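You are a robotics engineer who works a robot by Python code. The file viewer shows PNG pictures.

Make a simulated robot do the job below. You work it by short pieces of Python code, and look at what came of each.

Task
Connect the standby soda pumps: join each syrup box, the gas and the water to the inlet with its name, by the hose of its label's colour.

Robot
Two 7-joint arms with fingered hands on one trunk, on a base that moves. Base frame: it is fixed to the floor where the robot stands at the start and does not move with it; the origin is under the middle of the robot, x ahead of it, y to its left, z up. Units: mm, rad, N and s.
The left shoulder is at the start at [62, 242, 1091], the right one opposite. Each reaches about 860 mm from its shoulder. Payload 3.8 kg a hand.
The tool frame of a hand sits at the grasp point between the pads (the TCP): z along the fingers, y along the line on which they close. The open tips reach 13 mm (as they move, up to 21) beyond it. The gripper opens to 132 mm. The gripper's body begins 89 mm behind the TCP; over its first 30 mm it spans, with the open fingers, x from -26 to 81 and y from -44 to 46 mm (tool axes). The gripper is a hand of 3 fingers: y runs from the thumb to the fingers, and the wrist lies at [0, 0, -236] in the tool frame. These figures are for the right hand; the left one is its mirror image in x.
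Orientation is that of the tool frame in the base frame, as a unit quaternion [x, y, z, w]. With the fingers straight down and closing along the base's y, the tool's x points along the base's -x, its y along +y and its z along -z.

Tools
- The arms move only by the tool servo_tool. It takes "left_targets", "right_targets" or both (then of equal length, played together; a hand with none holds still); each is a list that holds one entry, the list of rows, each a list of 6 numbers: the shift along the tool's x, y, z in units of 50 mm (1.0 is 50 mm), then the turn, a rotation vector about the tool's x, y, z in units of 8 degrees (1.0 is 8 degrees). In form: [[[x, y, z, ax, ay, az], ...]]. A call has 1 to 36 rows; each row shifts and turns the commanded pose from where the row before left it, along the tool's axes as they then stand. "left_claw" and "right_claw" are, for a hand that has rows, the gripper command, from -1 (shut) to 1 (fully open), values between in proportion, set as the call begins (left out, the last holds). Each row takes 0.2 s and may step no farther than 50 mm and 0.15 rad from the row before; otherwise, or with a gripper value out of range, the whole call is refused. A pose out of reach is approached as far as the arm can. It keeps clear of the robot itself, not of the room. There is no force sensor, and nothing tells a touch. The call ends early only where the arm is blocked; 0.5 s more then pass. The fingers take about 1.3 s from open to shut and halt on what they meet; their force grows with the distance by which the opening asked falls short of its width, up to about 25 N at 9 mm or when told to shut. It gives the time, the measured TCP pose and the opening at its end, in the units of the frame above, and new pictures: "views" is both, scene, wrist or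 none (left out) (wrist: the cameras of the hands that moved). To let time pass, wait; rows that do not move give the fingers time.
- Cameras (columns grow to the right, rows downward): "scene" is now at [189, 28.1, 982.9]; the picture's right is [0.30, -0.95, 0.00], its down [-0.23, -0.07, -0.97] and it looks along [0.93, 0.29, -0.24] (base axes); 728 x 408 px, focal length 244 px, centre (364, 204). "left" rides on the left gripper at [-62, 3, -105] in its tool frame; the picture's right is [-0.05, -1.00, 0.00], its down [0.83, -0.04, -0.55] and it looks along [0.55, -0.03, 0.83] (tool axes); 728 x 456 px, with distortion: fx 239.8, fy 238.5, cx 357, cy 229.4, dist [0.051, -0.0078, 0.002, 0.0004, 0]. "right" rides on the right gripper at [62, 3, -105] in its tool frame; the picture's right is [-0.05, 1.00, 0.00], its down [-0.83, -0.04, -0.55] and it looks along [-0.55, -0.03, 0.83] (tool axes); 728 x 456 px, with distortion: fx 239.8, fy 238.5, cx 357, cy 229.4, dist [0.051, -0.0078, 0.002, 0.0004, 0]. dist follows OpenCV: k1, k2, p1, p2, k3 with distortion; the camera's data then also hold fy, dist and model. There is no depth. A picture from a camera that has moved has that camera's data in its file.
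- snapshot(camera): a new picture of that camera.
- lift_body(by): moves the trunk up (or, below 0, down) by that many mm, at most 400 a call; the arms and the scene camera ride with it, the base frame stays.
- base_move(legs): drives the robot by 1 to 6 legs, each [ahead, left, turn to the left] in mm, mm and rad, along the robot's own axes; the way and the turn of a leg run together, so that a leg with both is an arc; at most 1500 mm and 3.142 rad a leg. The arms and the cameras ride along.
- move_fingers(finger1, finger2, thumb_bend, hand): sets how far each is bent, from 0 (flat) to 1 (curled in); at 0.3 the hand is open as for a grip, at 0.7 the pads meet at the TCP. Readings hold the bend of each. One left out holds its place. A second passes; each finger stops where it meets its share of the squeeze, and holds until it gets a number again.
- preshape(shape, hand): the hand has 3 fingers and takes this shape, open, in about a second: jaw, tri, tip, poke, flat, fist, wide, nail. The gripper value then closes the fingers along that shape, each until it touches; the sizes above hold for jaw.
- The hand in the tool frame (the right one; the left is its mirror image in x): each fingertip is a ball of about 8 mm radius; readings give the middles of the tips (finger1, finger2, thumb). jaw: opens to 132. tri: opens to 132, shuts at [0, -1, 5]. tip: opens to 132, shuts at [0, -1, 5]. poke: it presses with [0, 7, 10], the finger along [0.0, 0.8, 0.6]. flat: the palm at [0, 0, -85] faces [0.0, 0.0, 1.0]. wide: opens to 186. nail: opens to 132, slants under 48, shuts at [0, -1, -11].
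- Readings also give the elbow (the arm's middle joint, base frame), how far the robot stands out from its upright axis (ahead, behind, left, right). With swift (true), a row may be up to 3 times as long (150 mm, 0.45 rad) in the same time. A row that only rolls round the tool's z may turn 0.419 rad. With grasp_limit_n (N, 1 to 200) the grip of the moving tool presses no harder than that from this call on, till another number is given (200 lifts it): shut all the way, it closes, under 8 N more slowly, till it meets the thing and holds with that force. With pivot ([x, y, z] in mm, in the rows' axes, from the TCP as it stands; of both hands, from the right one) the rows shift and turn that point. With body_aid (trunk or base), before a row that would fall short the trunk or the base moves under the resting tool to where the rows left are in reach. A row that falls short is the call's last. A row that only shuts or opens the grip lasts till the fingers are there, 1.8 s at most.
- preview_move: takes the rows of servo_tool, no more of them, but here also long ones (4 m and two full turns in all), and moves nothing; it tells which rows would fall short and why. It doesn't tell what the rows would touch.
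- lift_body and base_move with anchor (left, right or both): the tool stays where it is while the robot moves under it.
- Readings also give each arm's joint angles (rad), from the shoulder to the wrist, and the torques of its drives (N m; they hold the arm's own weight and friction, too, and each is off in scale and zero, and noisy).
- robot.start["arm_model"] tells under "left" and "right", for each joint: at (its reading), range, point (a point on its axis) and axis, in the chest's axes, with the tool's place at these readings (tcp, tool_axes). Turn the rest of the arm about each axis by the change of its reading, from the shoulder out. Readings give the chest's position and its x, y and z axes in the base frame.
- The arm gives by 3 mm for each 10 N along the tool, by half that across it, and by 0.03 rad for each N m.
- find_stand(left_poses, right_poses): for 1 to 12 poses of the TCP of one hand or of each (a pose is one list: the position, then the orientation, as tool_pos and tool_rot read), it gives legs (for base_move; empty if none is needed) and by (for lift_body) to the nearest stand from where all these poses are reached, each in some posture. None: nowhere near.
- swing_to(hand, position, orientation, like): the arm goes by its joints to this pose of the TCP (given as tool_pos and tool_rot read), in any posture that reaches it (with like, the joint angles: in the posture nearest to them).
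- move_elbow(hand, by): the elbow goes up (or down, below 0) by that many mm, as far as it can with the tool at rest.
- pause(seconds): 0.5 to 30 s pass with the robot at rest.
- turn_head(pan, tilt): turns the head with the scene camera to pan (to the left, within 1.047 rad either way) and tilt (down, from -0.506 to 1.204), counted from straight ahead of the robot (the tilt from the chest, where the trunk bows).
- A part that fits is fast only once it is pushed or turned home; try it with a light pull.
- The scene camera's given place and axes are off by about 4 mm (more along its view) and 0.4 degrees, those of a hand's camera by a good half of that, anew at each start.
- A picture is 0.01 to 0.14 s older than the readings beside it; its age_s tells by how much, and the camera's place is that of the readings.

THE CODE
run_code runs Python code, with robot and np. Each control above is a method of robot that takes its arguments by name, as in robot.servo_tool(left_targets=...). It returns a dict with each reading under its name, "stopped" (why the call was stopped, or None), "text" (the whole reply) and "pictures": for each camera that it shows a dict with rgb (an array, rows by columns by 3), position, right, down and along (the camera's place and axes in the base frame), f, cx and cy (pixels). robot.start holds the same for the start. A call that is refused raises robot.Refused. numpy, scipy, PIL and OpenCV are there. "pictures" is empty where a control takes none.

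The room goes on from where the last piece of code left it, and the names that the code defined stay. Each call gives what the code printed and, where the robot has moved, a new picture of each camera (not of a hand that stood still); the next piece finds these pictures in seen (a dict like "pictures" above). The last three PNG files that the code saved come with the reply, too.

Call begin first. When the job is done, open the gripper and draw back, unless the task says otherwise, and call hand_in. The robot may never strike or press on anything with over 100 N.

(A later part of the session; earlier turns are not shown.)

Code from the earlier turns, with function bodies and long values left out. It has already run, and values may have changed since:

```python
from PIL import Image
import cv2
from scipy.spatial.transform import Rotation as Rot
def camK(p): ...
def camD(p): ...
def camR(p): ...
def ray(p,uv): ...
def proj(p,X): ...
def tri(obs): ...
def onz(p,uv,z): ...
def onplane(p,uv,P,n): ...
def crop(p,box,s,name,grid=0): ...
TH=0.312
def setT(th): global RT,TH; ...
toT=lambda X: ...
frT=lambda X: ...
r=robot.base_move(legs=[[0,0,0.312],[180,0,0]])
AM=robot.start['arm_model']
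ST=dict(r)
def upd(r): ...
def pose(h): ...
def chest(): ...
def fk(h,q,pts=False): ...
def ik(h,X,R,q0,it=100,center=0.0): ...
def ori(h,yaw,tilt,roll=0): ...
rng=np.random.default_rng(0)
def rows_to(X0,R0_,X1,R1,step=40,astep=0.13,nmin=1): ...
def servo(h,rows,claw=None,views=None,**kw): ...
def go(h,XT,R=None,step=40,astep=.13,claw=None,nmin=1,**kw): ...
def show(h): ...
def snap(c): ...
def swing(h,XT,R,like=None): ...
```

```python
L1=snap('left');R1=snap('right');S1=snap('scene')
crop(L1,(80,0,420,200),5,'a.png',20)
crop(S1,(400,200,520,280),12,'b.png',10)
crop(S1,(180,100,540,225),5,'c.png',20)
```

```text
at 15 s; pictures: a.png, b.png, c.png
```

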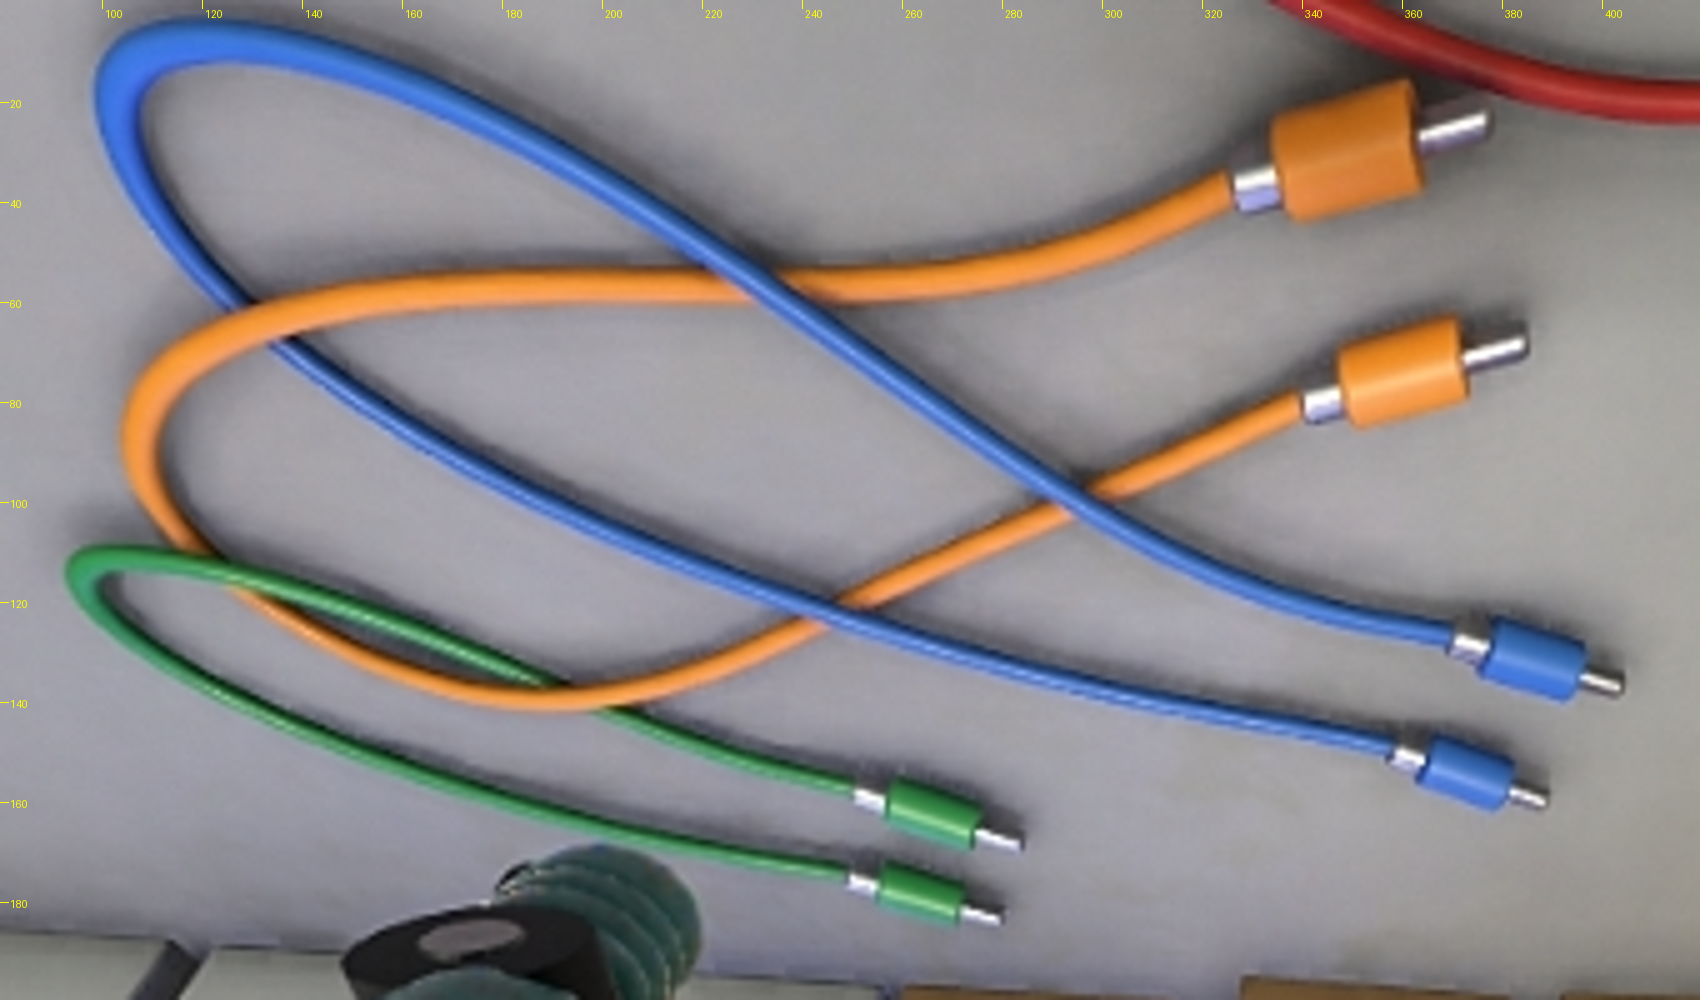

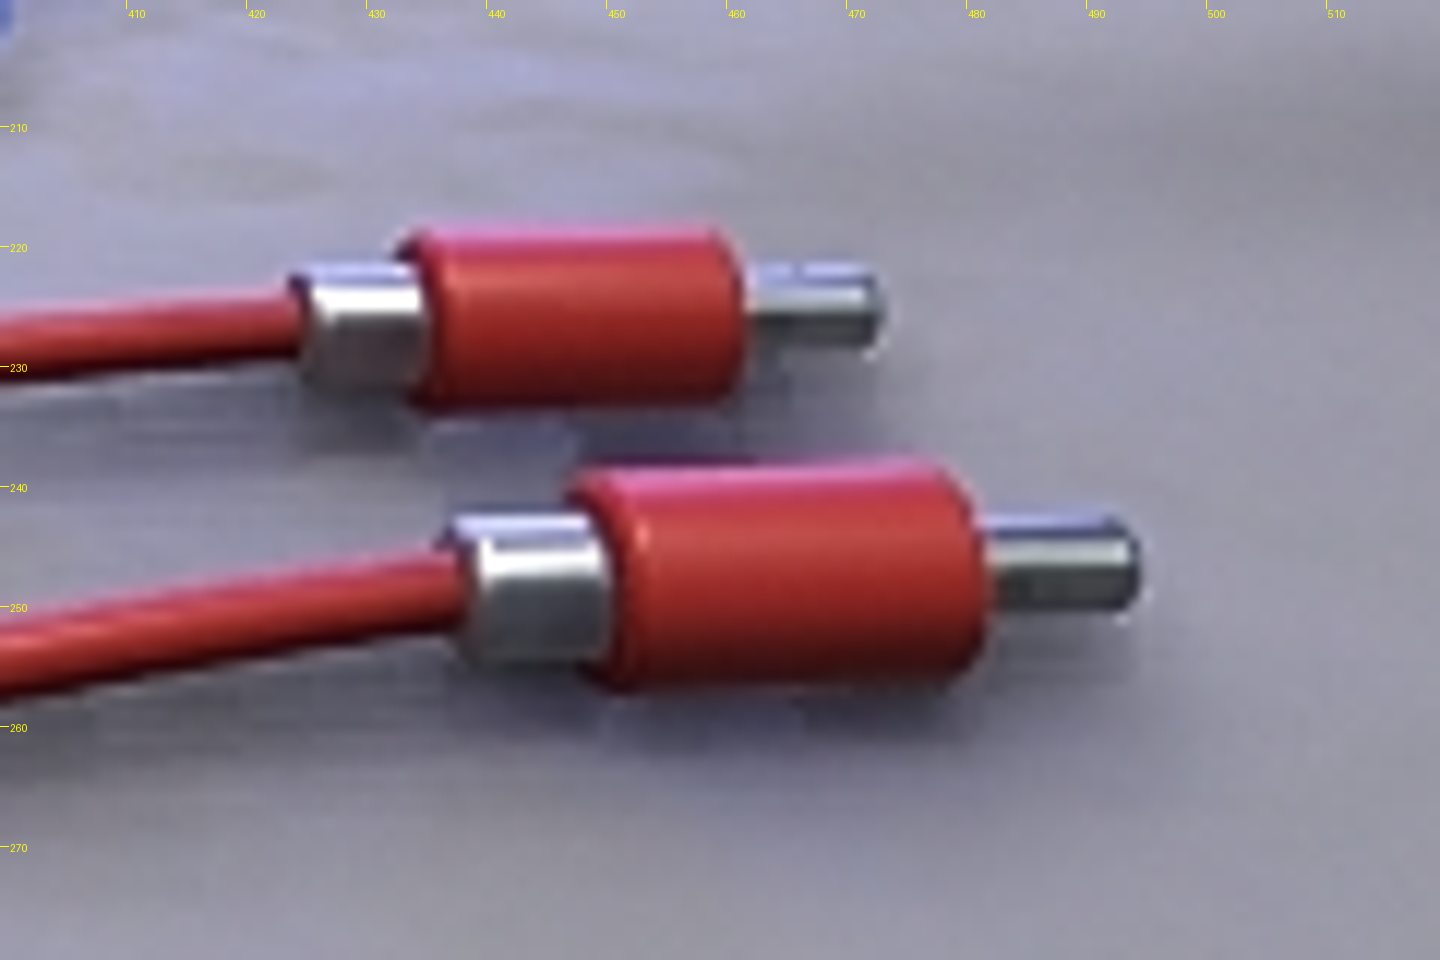

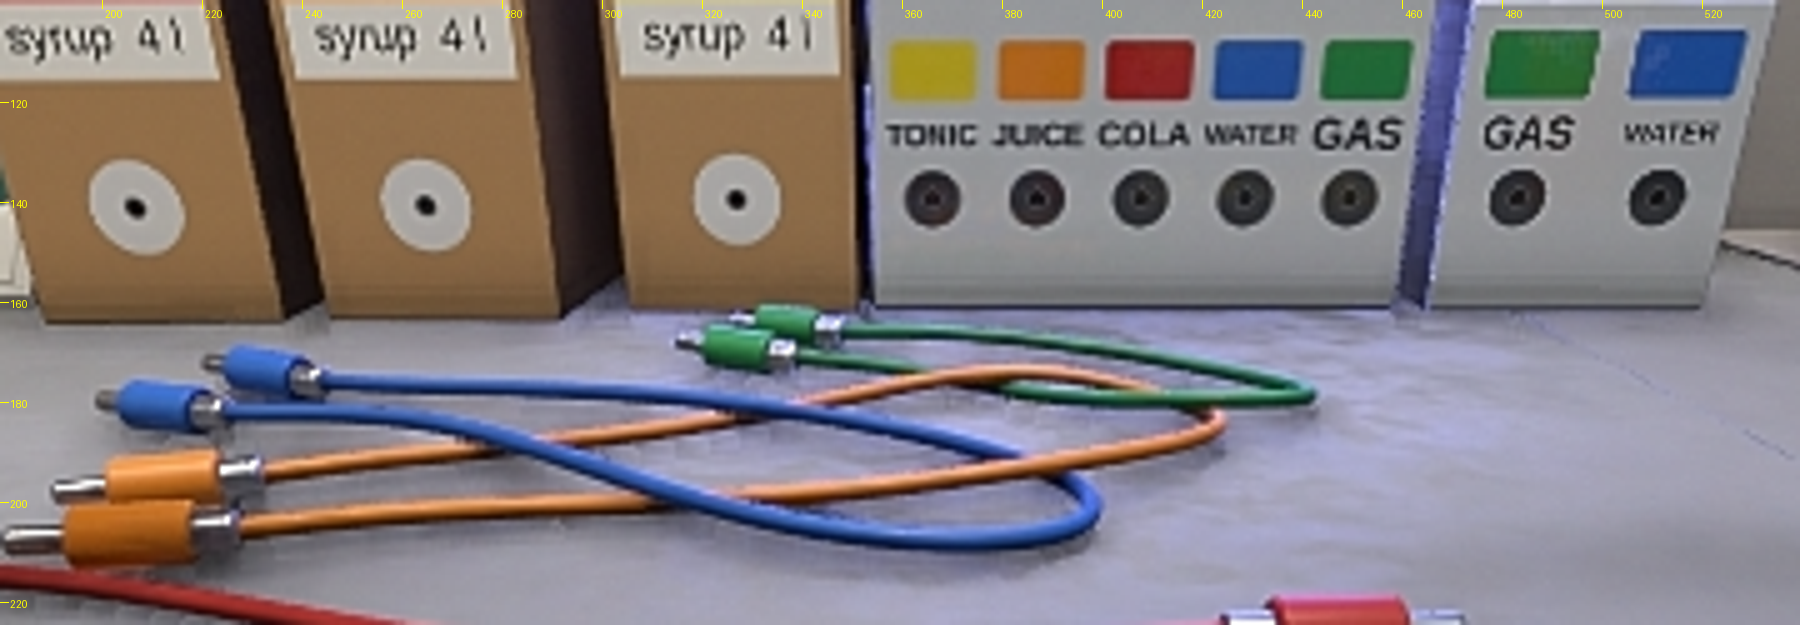

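```python
r=upd(robot.turn_head(pan=-0.5,tilt=-0.1))
ims=[]
Z=[[0,0,0,0,0,0]]
for sh in('jaw','tri','tip','nail'):
    upd(robot.preshape(shape=sh,hand='right'))
    for c in(-0.4,-0.71):
        r=servo('right',Z,claw=c,views='both')
        print(sh,c,ST['right_gripper_width'],ST['right_bend'],ST['right_fingertips'])
    ims.append(np.hstack([r['pictures']['scene']['rgb'],r['pictures']['right']['rgb'][:408]]))
Image.fromarray(np.vstack(ims)).save('a.png')
```

```text
jaw -0.4 39.6 [0.59, 0.59, 0.58] [[11.8, 26.3, 5.1], [-13.3, 28.0, 5.2], [-0.3, -28.5, 3.9]]
jaw -0.71 17.9 [0.65, 0.65, 0.65] [[11.6, 17.4, 5.1], [-11.3, 16.7, 4.4], [0.9, -17.5, 3.8]]
tri -0.4 34.6 [0.62, 0.62, 0.59] [[12.1, 21.6, 3.8], [-12.4, 22.0, 4.1], [-0.1, -23.7, 3.4]]
tri -0.71 17.9 [0.66, 0.66, 0.65] [[11.7, 15.3, 3.6], [-12.2, 15.4, 3.7], [0.4, -14.1, 3.0]]
tip -0.4 38.2 [0.59, 0.59, 0.58] [[11.4, 26.4, 6.1], [-12.2, 27.2, 5.5], [-0.8, -28.3, 4.8]]
tip -0.71 17.7 [0.65, 0.65, 0.65] [[12.0, 16.2, 4.9], [-12.3, 15.4, 4.7], [0.1, -17.2, 4.2]]
nail -0.4 38.8 [0.63, 0.63, 0.45] [[12.0, 26.7, -11.1], [-12.2, 27.1, -10.9], [-0.2, -29.0, -12.6]]
nail -0.71 18.5 [0.71, 0.71, 0.54] [[12.2, 15.9, -10.7], [-12.2, 16.1, -10.4], [-0.3, -18.1, -12.6]]
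at 35 s; pictures: scene, right, a.png
```

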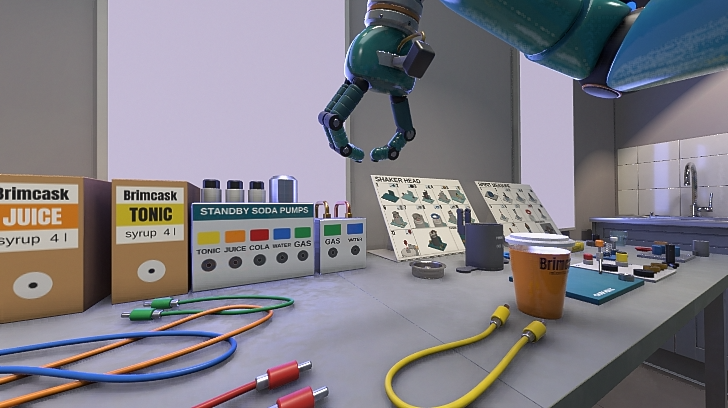

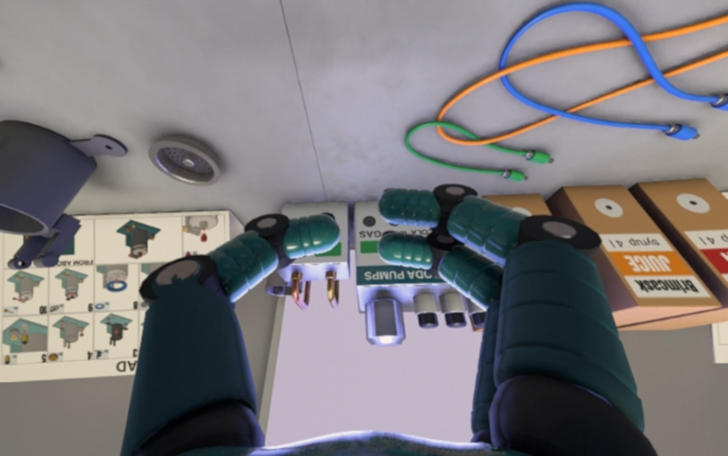

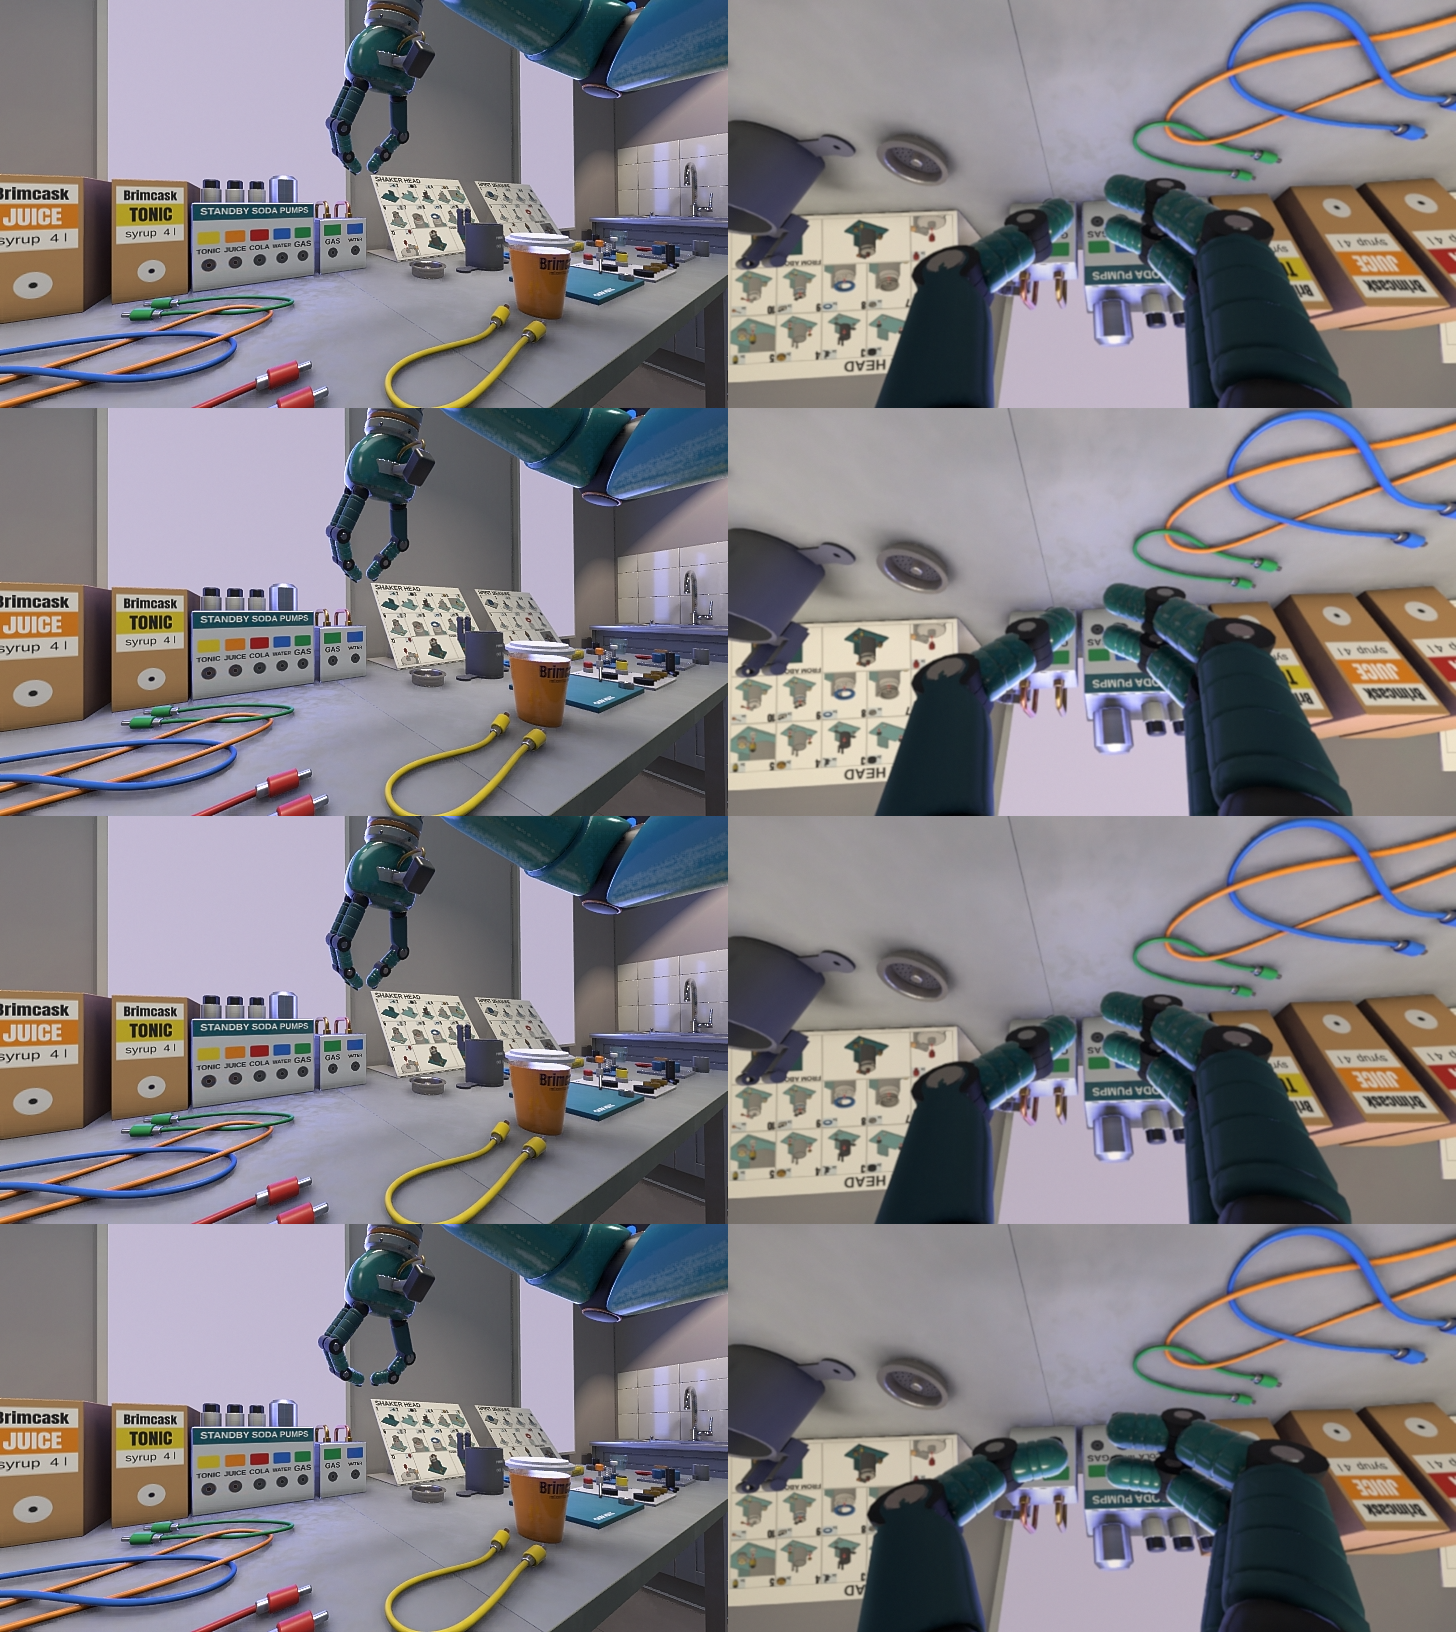

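```python
upd(robot.preshape(shape='jaw',hand='right'))
upd(robot.turn_head(pan=0,tilt=0.3))
servo('right',Z,claw=-0.6);servo('left',Z,claw=-0.6)
go('left',[640,330,1060],ori('left',0,25))
CAL=[]
def calview(h,XT,yaw,tilt,roll=0):
    go(h,XT,ori(h,yaw,tilt,roll),step=30);robot.pause(seconds=0.5);p=snap(h);p['cam']=h;CAL.append(p)
    X,R=p['tool'];show(h)
    print('   mount',R.T@(p['position']-X),Rot.from_matrix(R.T@camR(p)).as_rotvec())
for a in [([760,-290,980],0,20),([830,-290,910],0,12),([820,-200,910],25,25),([840,-140,900],0,12),([800,-60,930],-25,15),([840,-20,900],0,12),([780,80,950],15,30),([740,-60,1000],0,5)]:
    calview('right',*a)
go('right',[640,-330,1060],ori('right',0,25))
ims=[p['rgb'] for p in CAL]
Image.fromarray(np.vstack([np.hstack(ims[i:i+2]) for i in range(0,8,2)])).save('a.png')
```

```text
right T [ 761.4 -289.6  978.5] yaw -0.0 tilt 20.0 roll 0.2 w 26.1 q [1.705, 1.381, -0.96, 1.773, 1.466, -1.518, -0.766] elbow [ 462. -487. 1139.]
   mount [  61.947    3.828 -105.914] [-0.453 -0.477  1.569]
right T [ 827.8 -292.1  911.8] yaw 0.4 tilt 11.9 roll -0.6 w 26.1 q [1.712, 1.117, -1.04, 1.321, 1.422, -1.529, -0.991] elbow [ 519. -431. 1104.]
   mount [  61.272    3.159 -106.429] [-0.454 -0.478  1.573]
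right T [ 818.  -199.9  909.9] yaw 24.8 tilt 25.0 roll 0.2 w 26.1 q [1.627, 1.143, -0.998, 1.614, 1.368, -1.278, -1.155] elbow [ 505. -439. 1093.]
   mount [  60.257    1.291 -106.322] [-0.454 -0.476  1.572]
right T [ 840.6 -137.2  899.5] yaw -0.2 tilt 12.3 roll 0.3 w 26.1 q [1.813, 0.787, -1.11, 1.213, 1.344, -1.531, -0.761] elbow [ 564. -331. 1101.]
   mount [  59.814    3.956 -106.705] [-0.454 -0.476  1.571]
right T [801.8 -60.4 929.6] yaw -24.9 tilt 15.1 roll -0.4 w 26.4 q [1.909, 0.628, -1.122, 1.286, 1.26, -1.707, -0.11] elbow [ 580. -274. 1114.]
   mount [  61.973    4.701 -104.313] [-0.454 -0.475  1.569]
right T [843.2 -19.4 900.9] yaw 0.1 tilt 12.0 roll 0.3 w 26.4 q [1.915, 0.482, -1.121, 0.96, 1.29, -1.546, -0.705] elbow [ 581. -229. 1103.]
   mount [  62.61     3.403 -104.927] [-0.452 -0.479  1.573]
right T [778.6  79.8 949.3] yaw 15.0 tilt 30.0 roll -0.1 w 26.4 q [1.946, 0.508, -1.164, 1.475, 1.093, -1.47, -0.454] elbow [ 581. -235. 1115.]
   mount [  61.546    3.393 -104.541] [-0.447 -0.475  1.572]
right T [ 739.4  -60.8 1001.5] yaw -0.2 tilt 4.9 roll 0.4 w 26.4 q [1.986, 0.754, -1.056, 1.422, 1.564, -1.801, -0.463] elbow [ 571. -304. 1153.]
   mount [  62.672    4.087 -103.649] [-0.453 -0.476  1.568]
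at 61 s; pictures: scene, right, left, a.png
```

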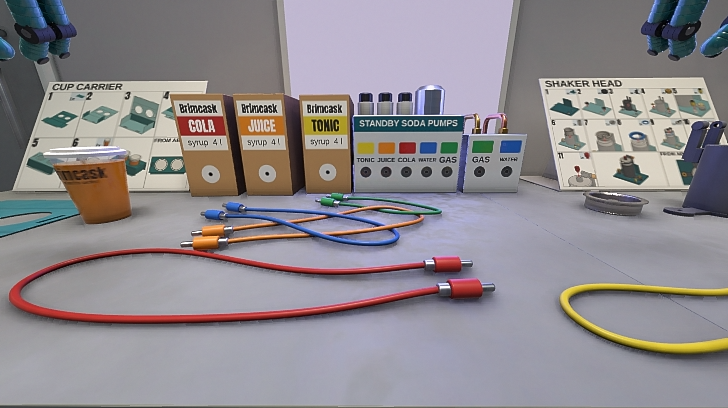

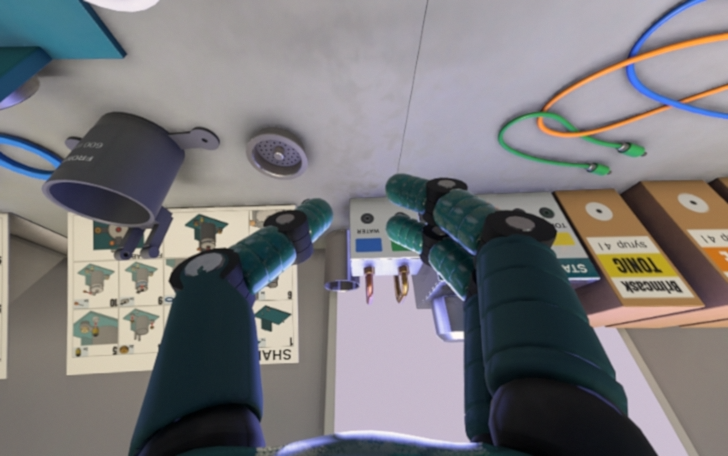

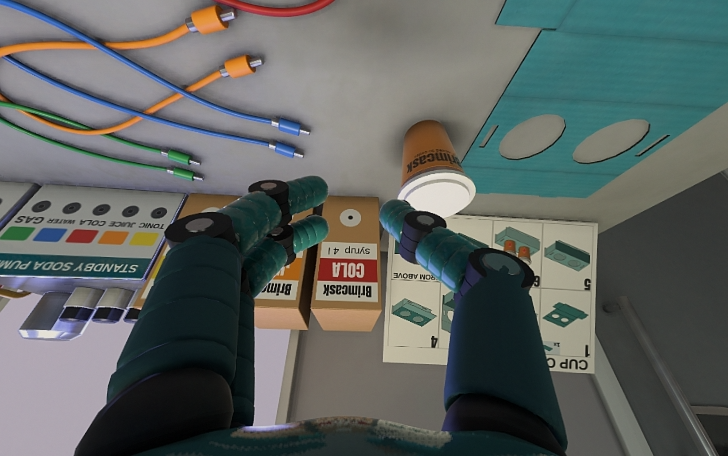

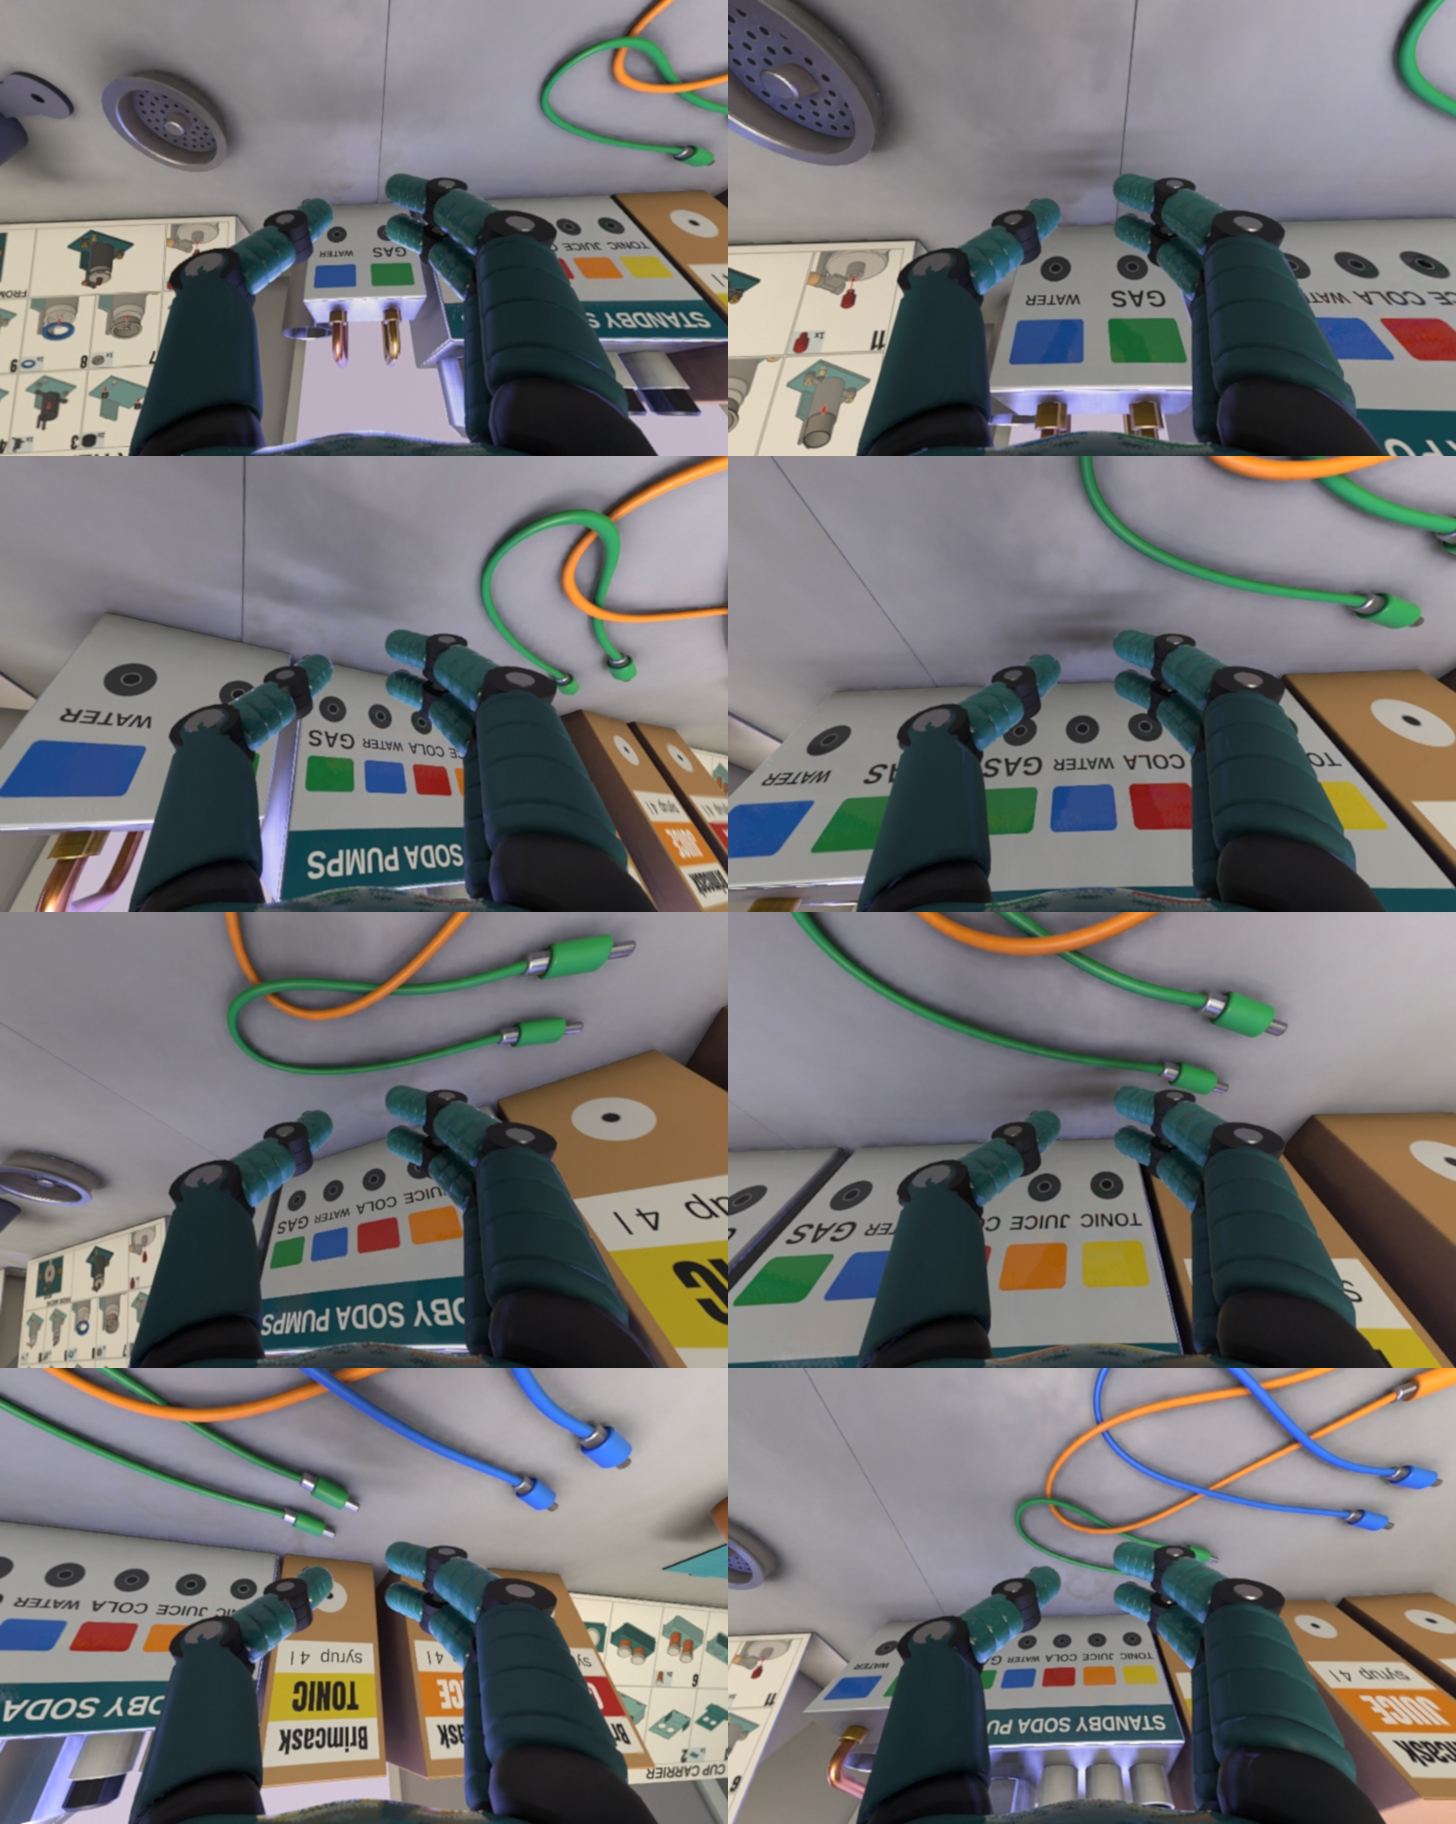

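```python
for a in [([780,290,1010],0,15),([820,230,920],0,12),([810,180,920],25,25),([840,100,905],0,12),([800,60,930],-25,15),([850,0,900],0,12),([780,-60,950],-15,30),([760,60,1000],0,5)]:
    calview('left',*a)
go('left',[640,260,1060],ori('left',0,25))
ims=[p['rgb'] for p in CAL[8:]]
Image.fromarray(np.vstack([np.hstack(ims[i:i+2]) for i in range(0,8,2)])).save('a.png')
```

```text
left T [ 781.   290.  1008.5] yaw 0.0 tilt 15.1 roll 0.3 w 26.1 q [1.782, 1.265, -0.949, 1.557, 1.503, -1.66, -0.871] elbow [ 486.  458. 1150.]
   mount [ -64.52     4.174 -104.368] [-0.449  0.48  -1.57 ]
left T [820.4 227.6 924.1] yaw -0.1 tilt 11.9 roll -0.3 w 26.1 q [1.763, 1.026, -1.061, 1.37, 1.405, -1.567, -0.846] elbow [ 533.  401. 1108.]
   mount [ -62.985    0.746 -103.01 ] [-0.45   0.475 -1.572]
left T [808.6 182.9 915.9] yaw 25.0 tilt 25.0 roll 0.1 w 26.1 q [1.766, 0.951, -1.114, 1.614, 1.122, -1.621, -0.115] elbow [ 546.  381. 1105.]
   mount [ -61.929    2.766 -106.886] [-0.452  0.475 -1.573]
left T [840.7  97.4 906. ] yaw -0.1 tilt 11.8 roll -0.0 w 26.1 q [1.85, 0.688, -1.094, 1.147, 1.314, -1.571, -0.733] elbow [ 573.  300. 1102.]
   mount [ -62.475    2.328 -106.395] [-0.452  0.483 -1.573]
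left T [800.  61. 928.] yaw -25.1 tilt 15.1 roll -0.0 w 26.1 q [1.843, 0.766, -1.075, 1.403, 1.377, -1.524, -0.986] elbow [ 570.  326. 1109.]
   mount [ -61.071    2.874 -105.435] [-0.452  0.476 -1.572]
left T [848.5   1.  902.9] yaw 0.3 tilt 12.0 roll -0.3 w 26.1 q [1.953, 0.4, -1.133, 0.831, 1.288, -1.536, -0.735] elbow [ 578.  199. 1105.]
   mount [ -61.095    2.079 -103.71 ] [-0.457  0.475 -1.57 ]
left T [780.4 -57.8 948.7] yaw -15.2 tilt 30.4 roll 0.1 w 26.1 q [1.929, 0.572, -1.166, 1.532, 1.1, -1.45, -0.463] elbow [ 581.  257. 1114.]
   mount [ -61.225    3.695 -102.53 ] [-0.447  0.47  -1.573]
left T [ 760.9   57.3 1000. ] yaw -0.1 tilt 4.4 roll -0.0 w 26.1 q [1.986, 0.691, -1.028, 1.29, 1.511, -1.827, -0.546] elbow [ 574.  290. 1148.]
   mount [ -64.117    3.71  -105.745] [-0.453  0.478 -1.568]
at 77 s; pictures: scene, left, a.png
```

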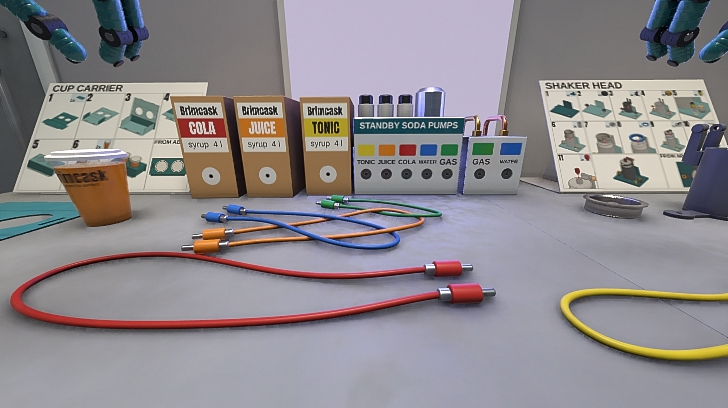

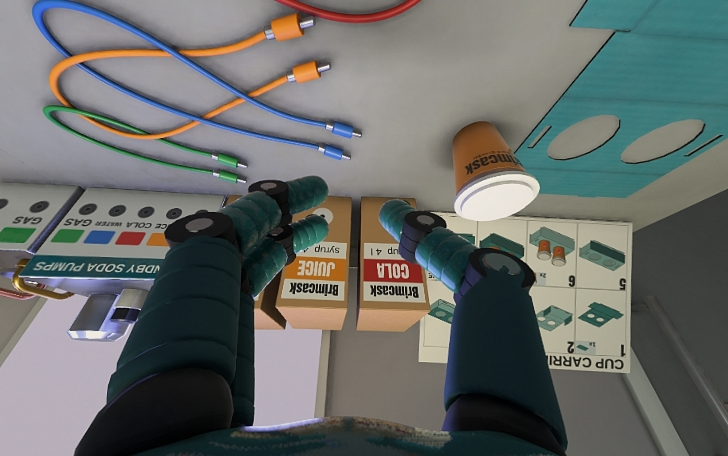

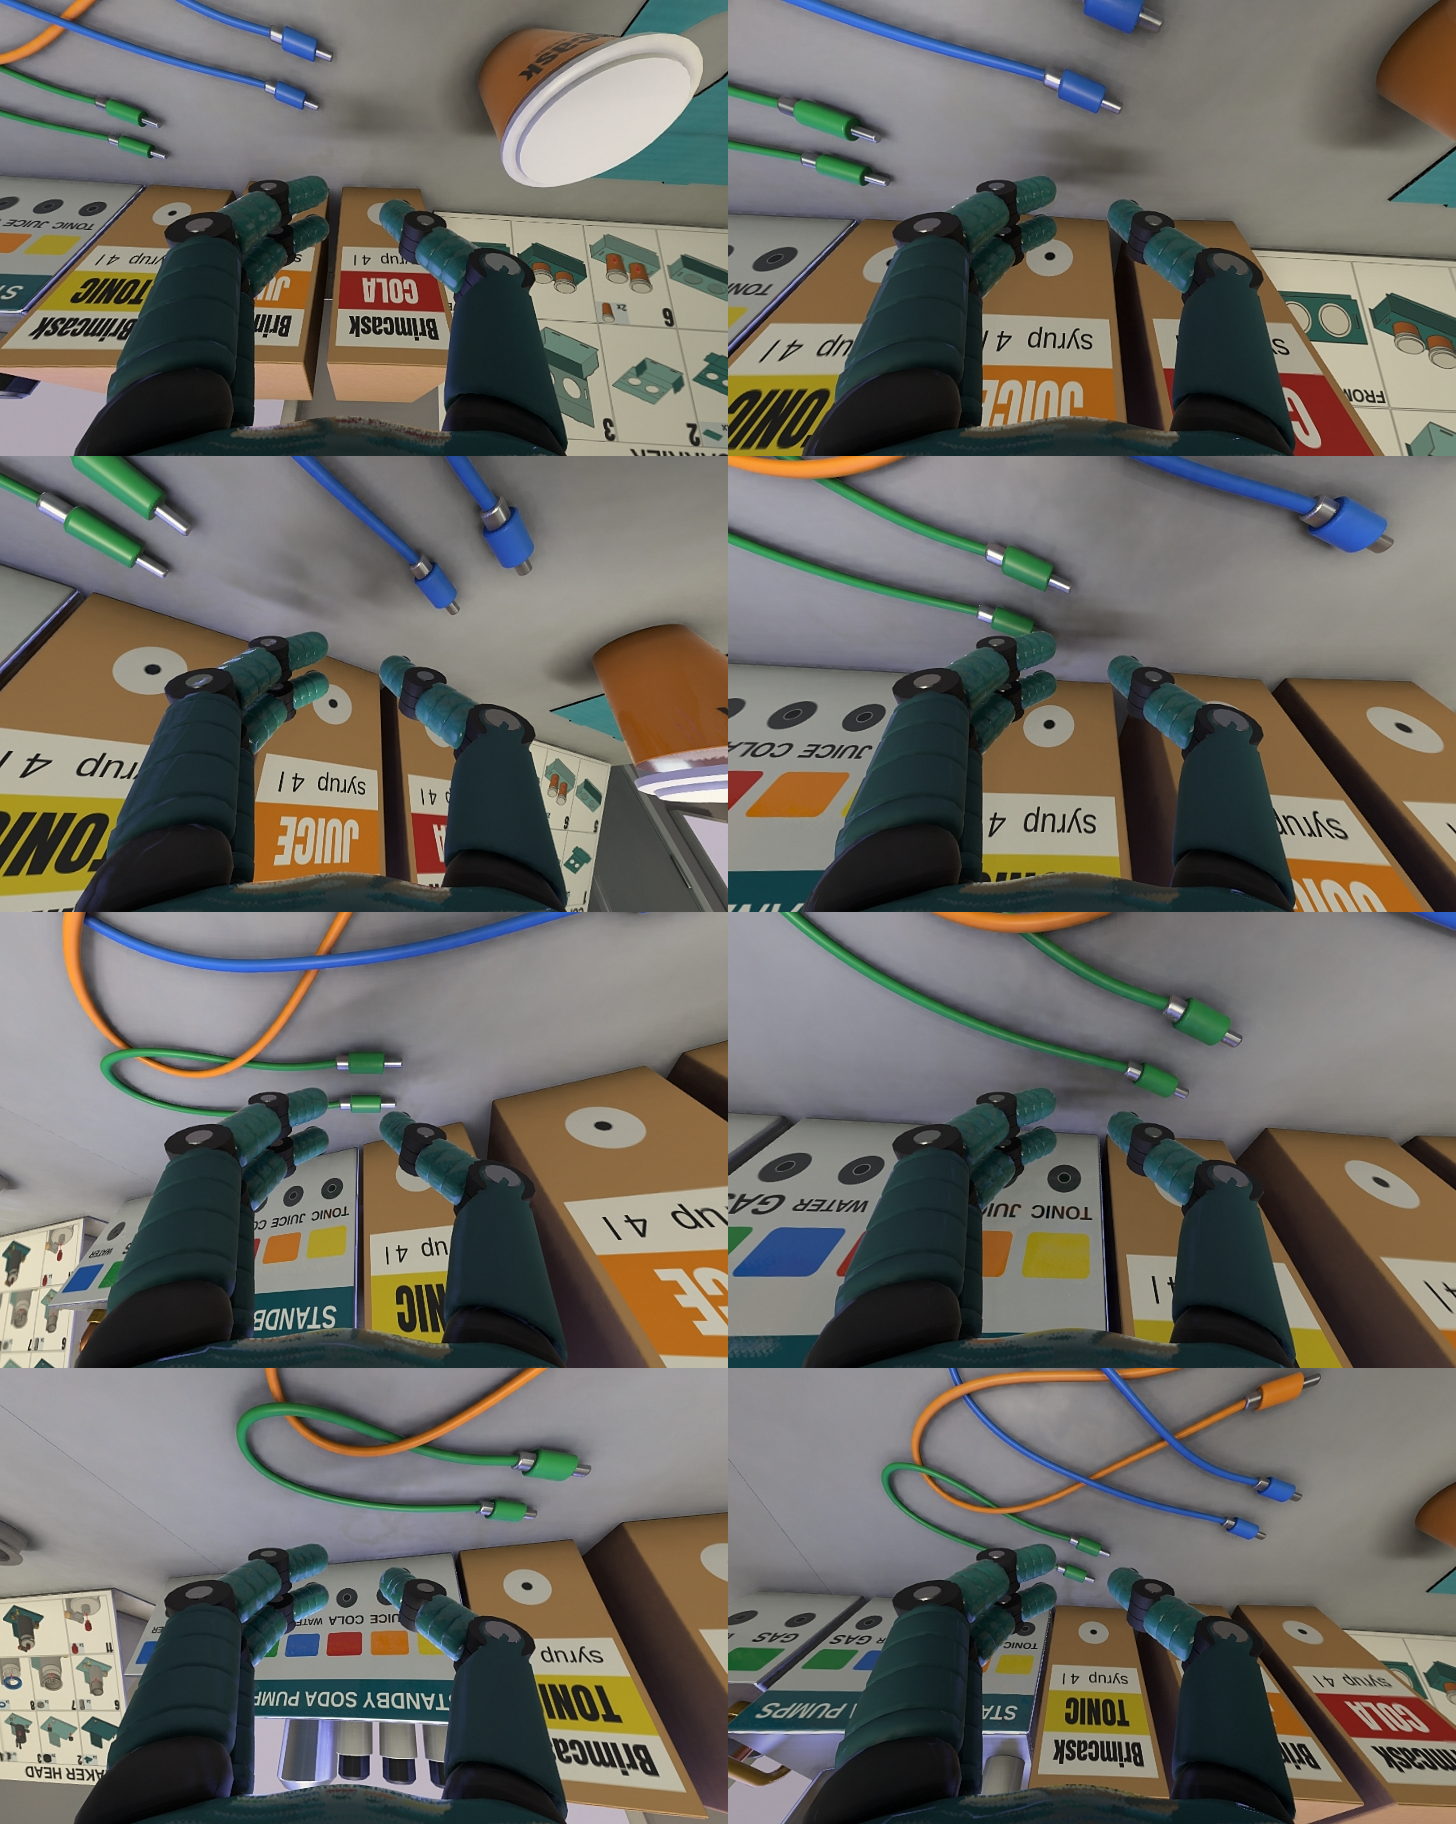

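```python
L1['cam']='left';R1['cam']='right';S1['cam']='scene';CAL+= [L1,R1,S1]
man={'water':[(0,337,233),(1,327,268),(2,130,223),(3,100,284)],'gas':[(1,404,267),(5,16,286),(15,69,252)],'pG':[(2,332,253),(4,297,288),(5,122,283),(13,57,255)],
'pW':[(2,380,260),(3,353,273),(4,332,278),(6,65,206),(13,133,257)],'pC':[(1,628,265),(4,373,268),(6,131,212),(14,346,229)],'pJ':[(1,696,263),(5,316,275),(6,190,216),(11,64,259)],
'pT':[(5,378,273),(6,243,220),(9,46,258),(13,336,266)],'tonic':[(3,683,264),(4,611,205),(10,152,213),(11,321,268)],'juice':[(9,321,256),(10,333,247),(12,603,214),(13,653,271)],'cola':[(11,676,272),(15,574,264),(16,422,220)]}
SK={}
for n,o in man.items():
    X,e=tri([(CAL[i],(u,v)) for i,u,v in o]);SK[n]=toT(X);print(n,SK[n].round(1),e)
def rect(p,C,ex,ey,half,res):
    g=np.arange(-half,half+1e-6,res);gx,gy=np.meshgrid(g,g)
    P=np.array(C)+gx.reshape(-1,1)*np.array(ex)+gy.reshape(-1,1)*np.array(ey)
    uv=proj(p,frT(P)).reshape(len(g),len(g),2).astype(np.float32)
    return cv2.remap(p['rgb'],uv[...,0],uv[...,1],cv2.INTER_CUBIC),g,uv
rowsI=[]
for p in CAL:
    rowsI.append(np.hstack([rect(p,SK[n],[0,-1,0],[0,0,-1],25,.5)[0] for n in SK]))
Image.fromarray(np.vstack(rowsI)).save('a.png')
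```

```text
water [ 899.9 -318.7  893.1] [2.9, 0.9, 1.7, 1.9]
gas [ 900.8 -259.5  893.1] [1.3, 2.5, 2.5]
pG [ 905.6 -188.1  891.2] [0.6, 2.3, 1.4, 0.6]
pW [ 905.3 -142.8  891.5] [0.4, 1.9, 1.8, 1.6, 0.7]
pC [904.7 -97.8 891.9] [1.7, 2.4, 0.4, 3.1]
pJ [892.9 -57.3 900.6] [8.6, 8.2, 10.3, 17.0]
pT [907.2  -8.5 891. ] [1.7, 1.2, 1.5, 2.1]
tonic [906.3  76.3 893.5] [1.5, 2.0, 0.8, 1.0]
juice [897.3 204.5 889.6] [1.6, 0.7, 0.1, 1.6]
cola [891.3 321.4 892.1] [1.7, 0.9, 2.5]
at 77 s; pictures: a.png
```

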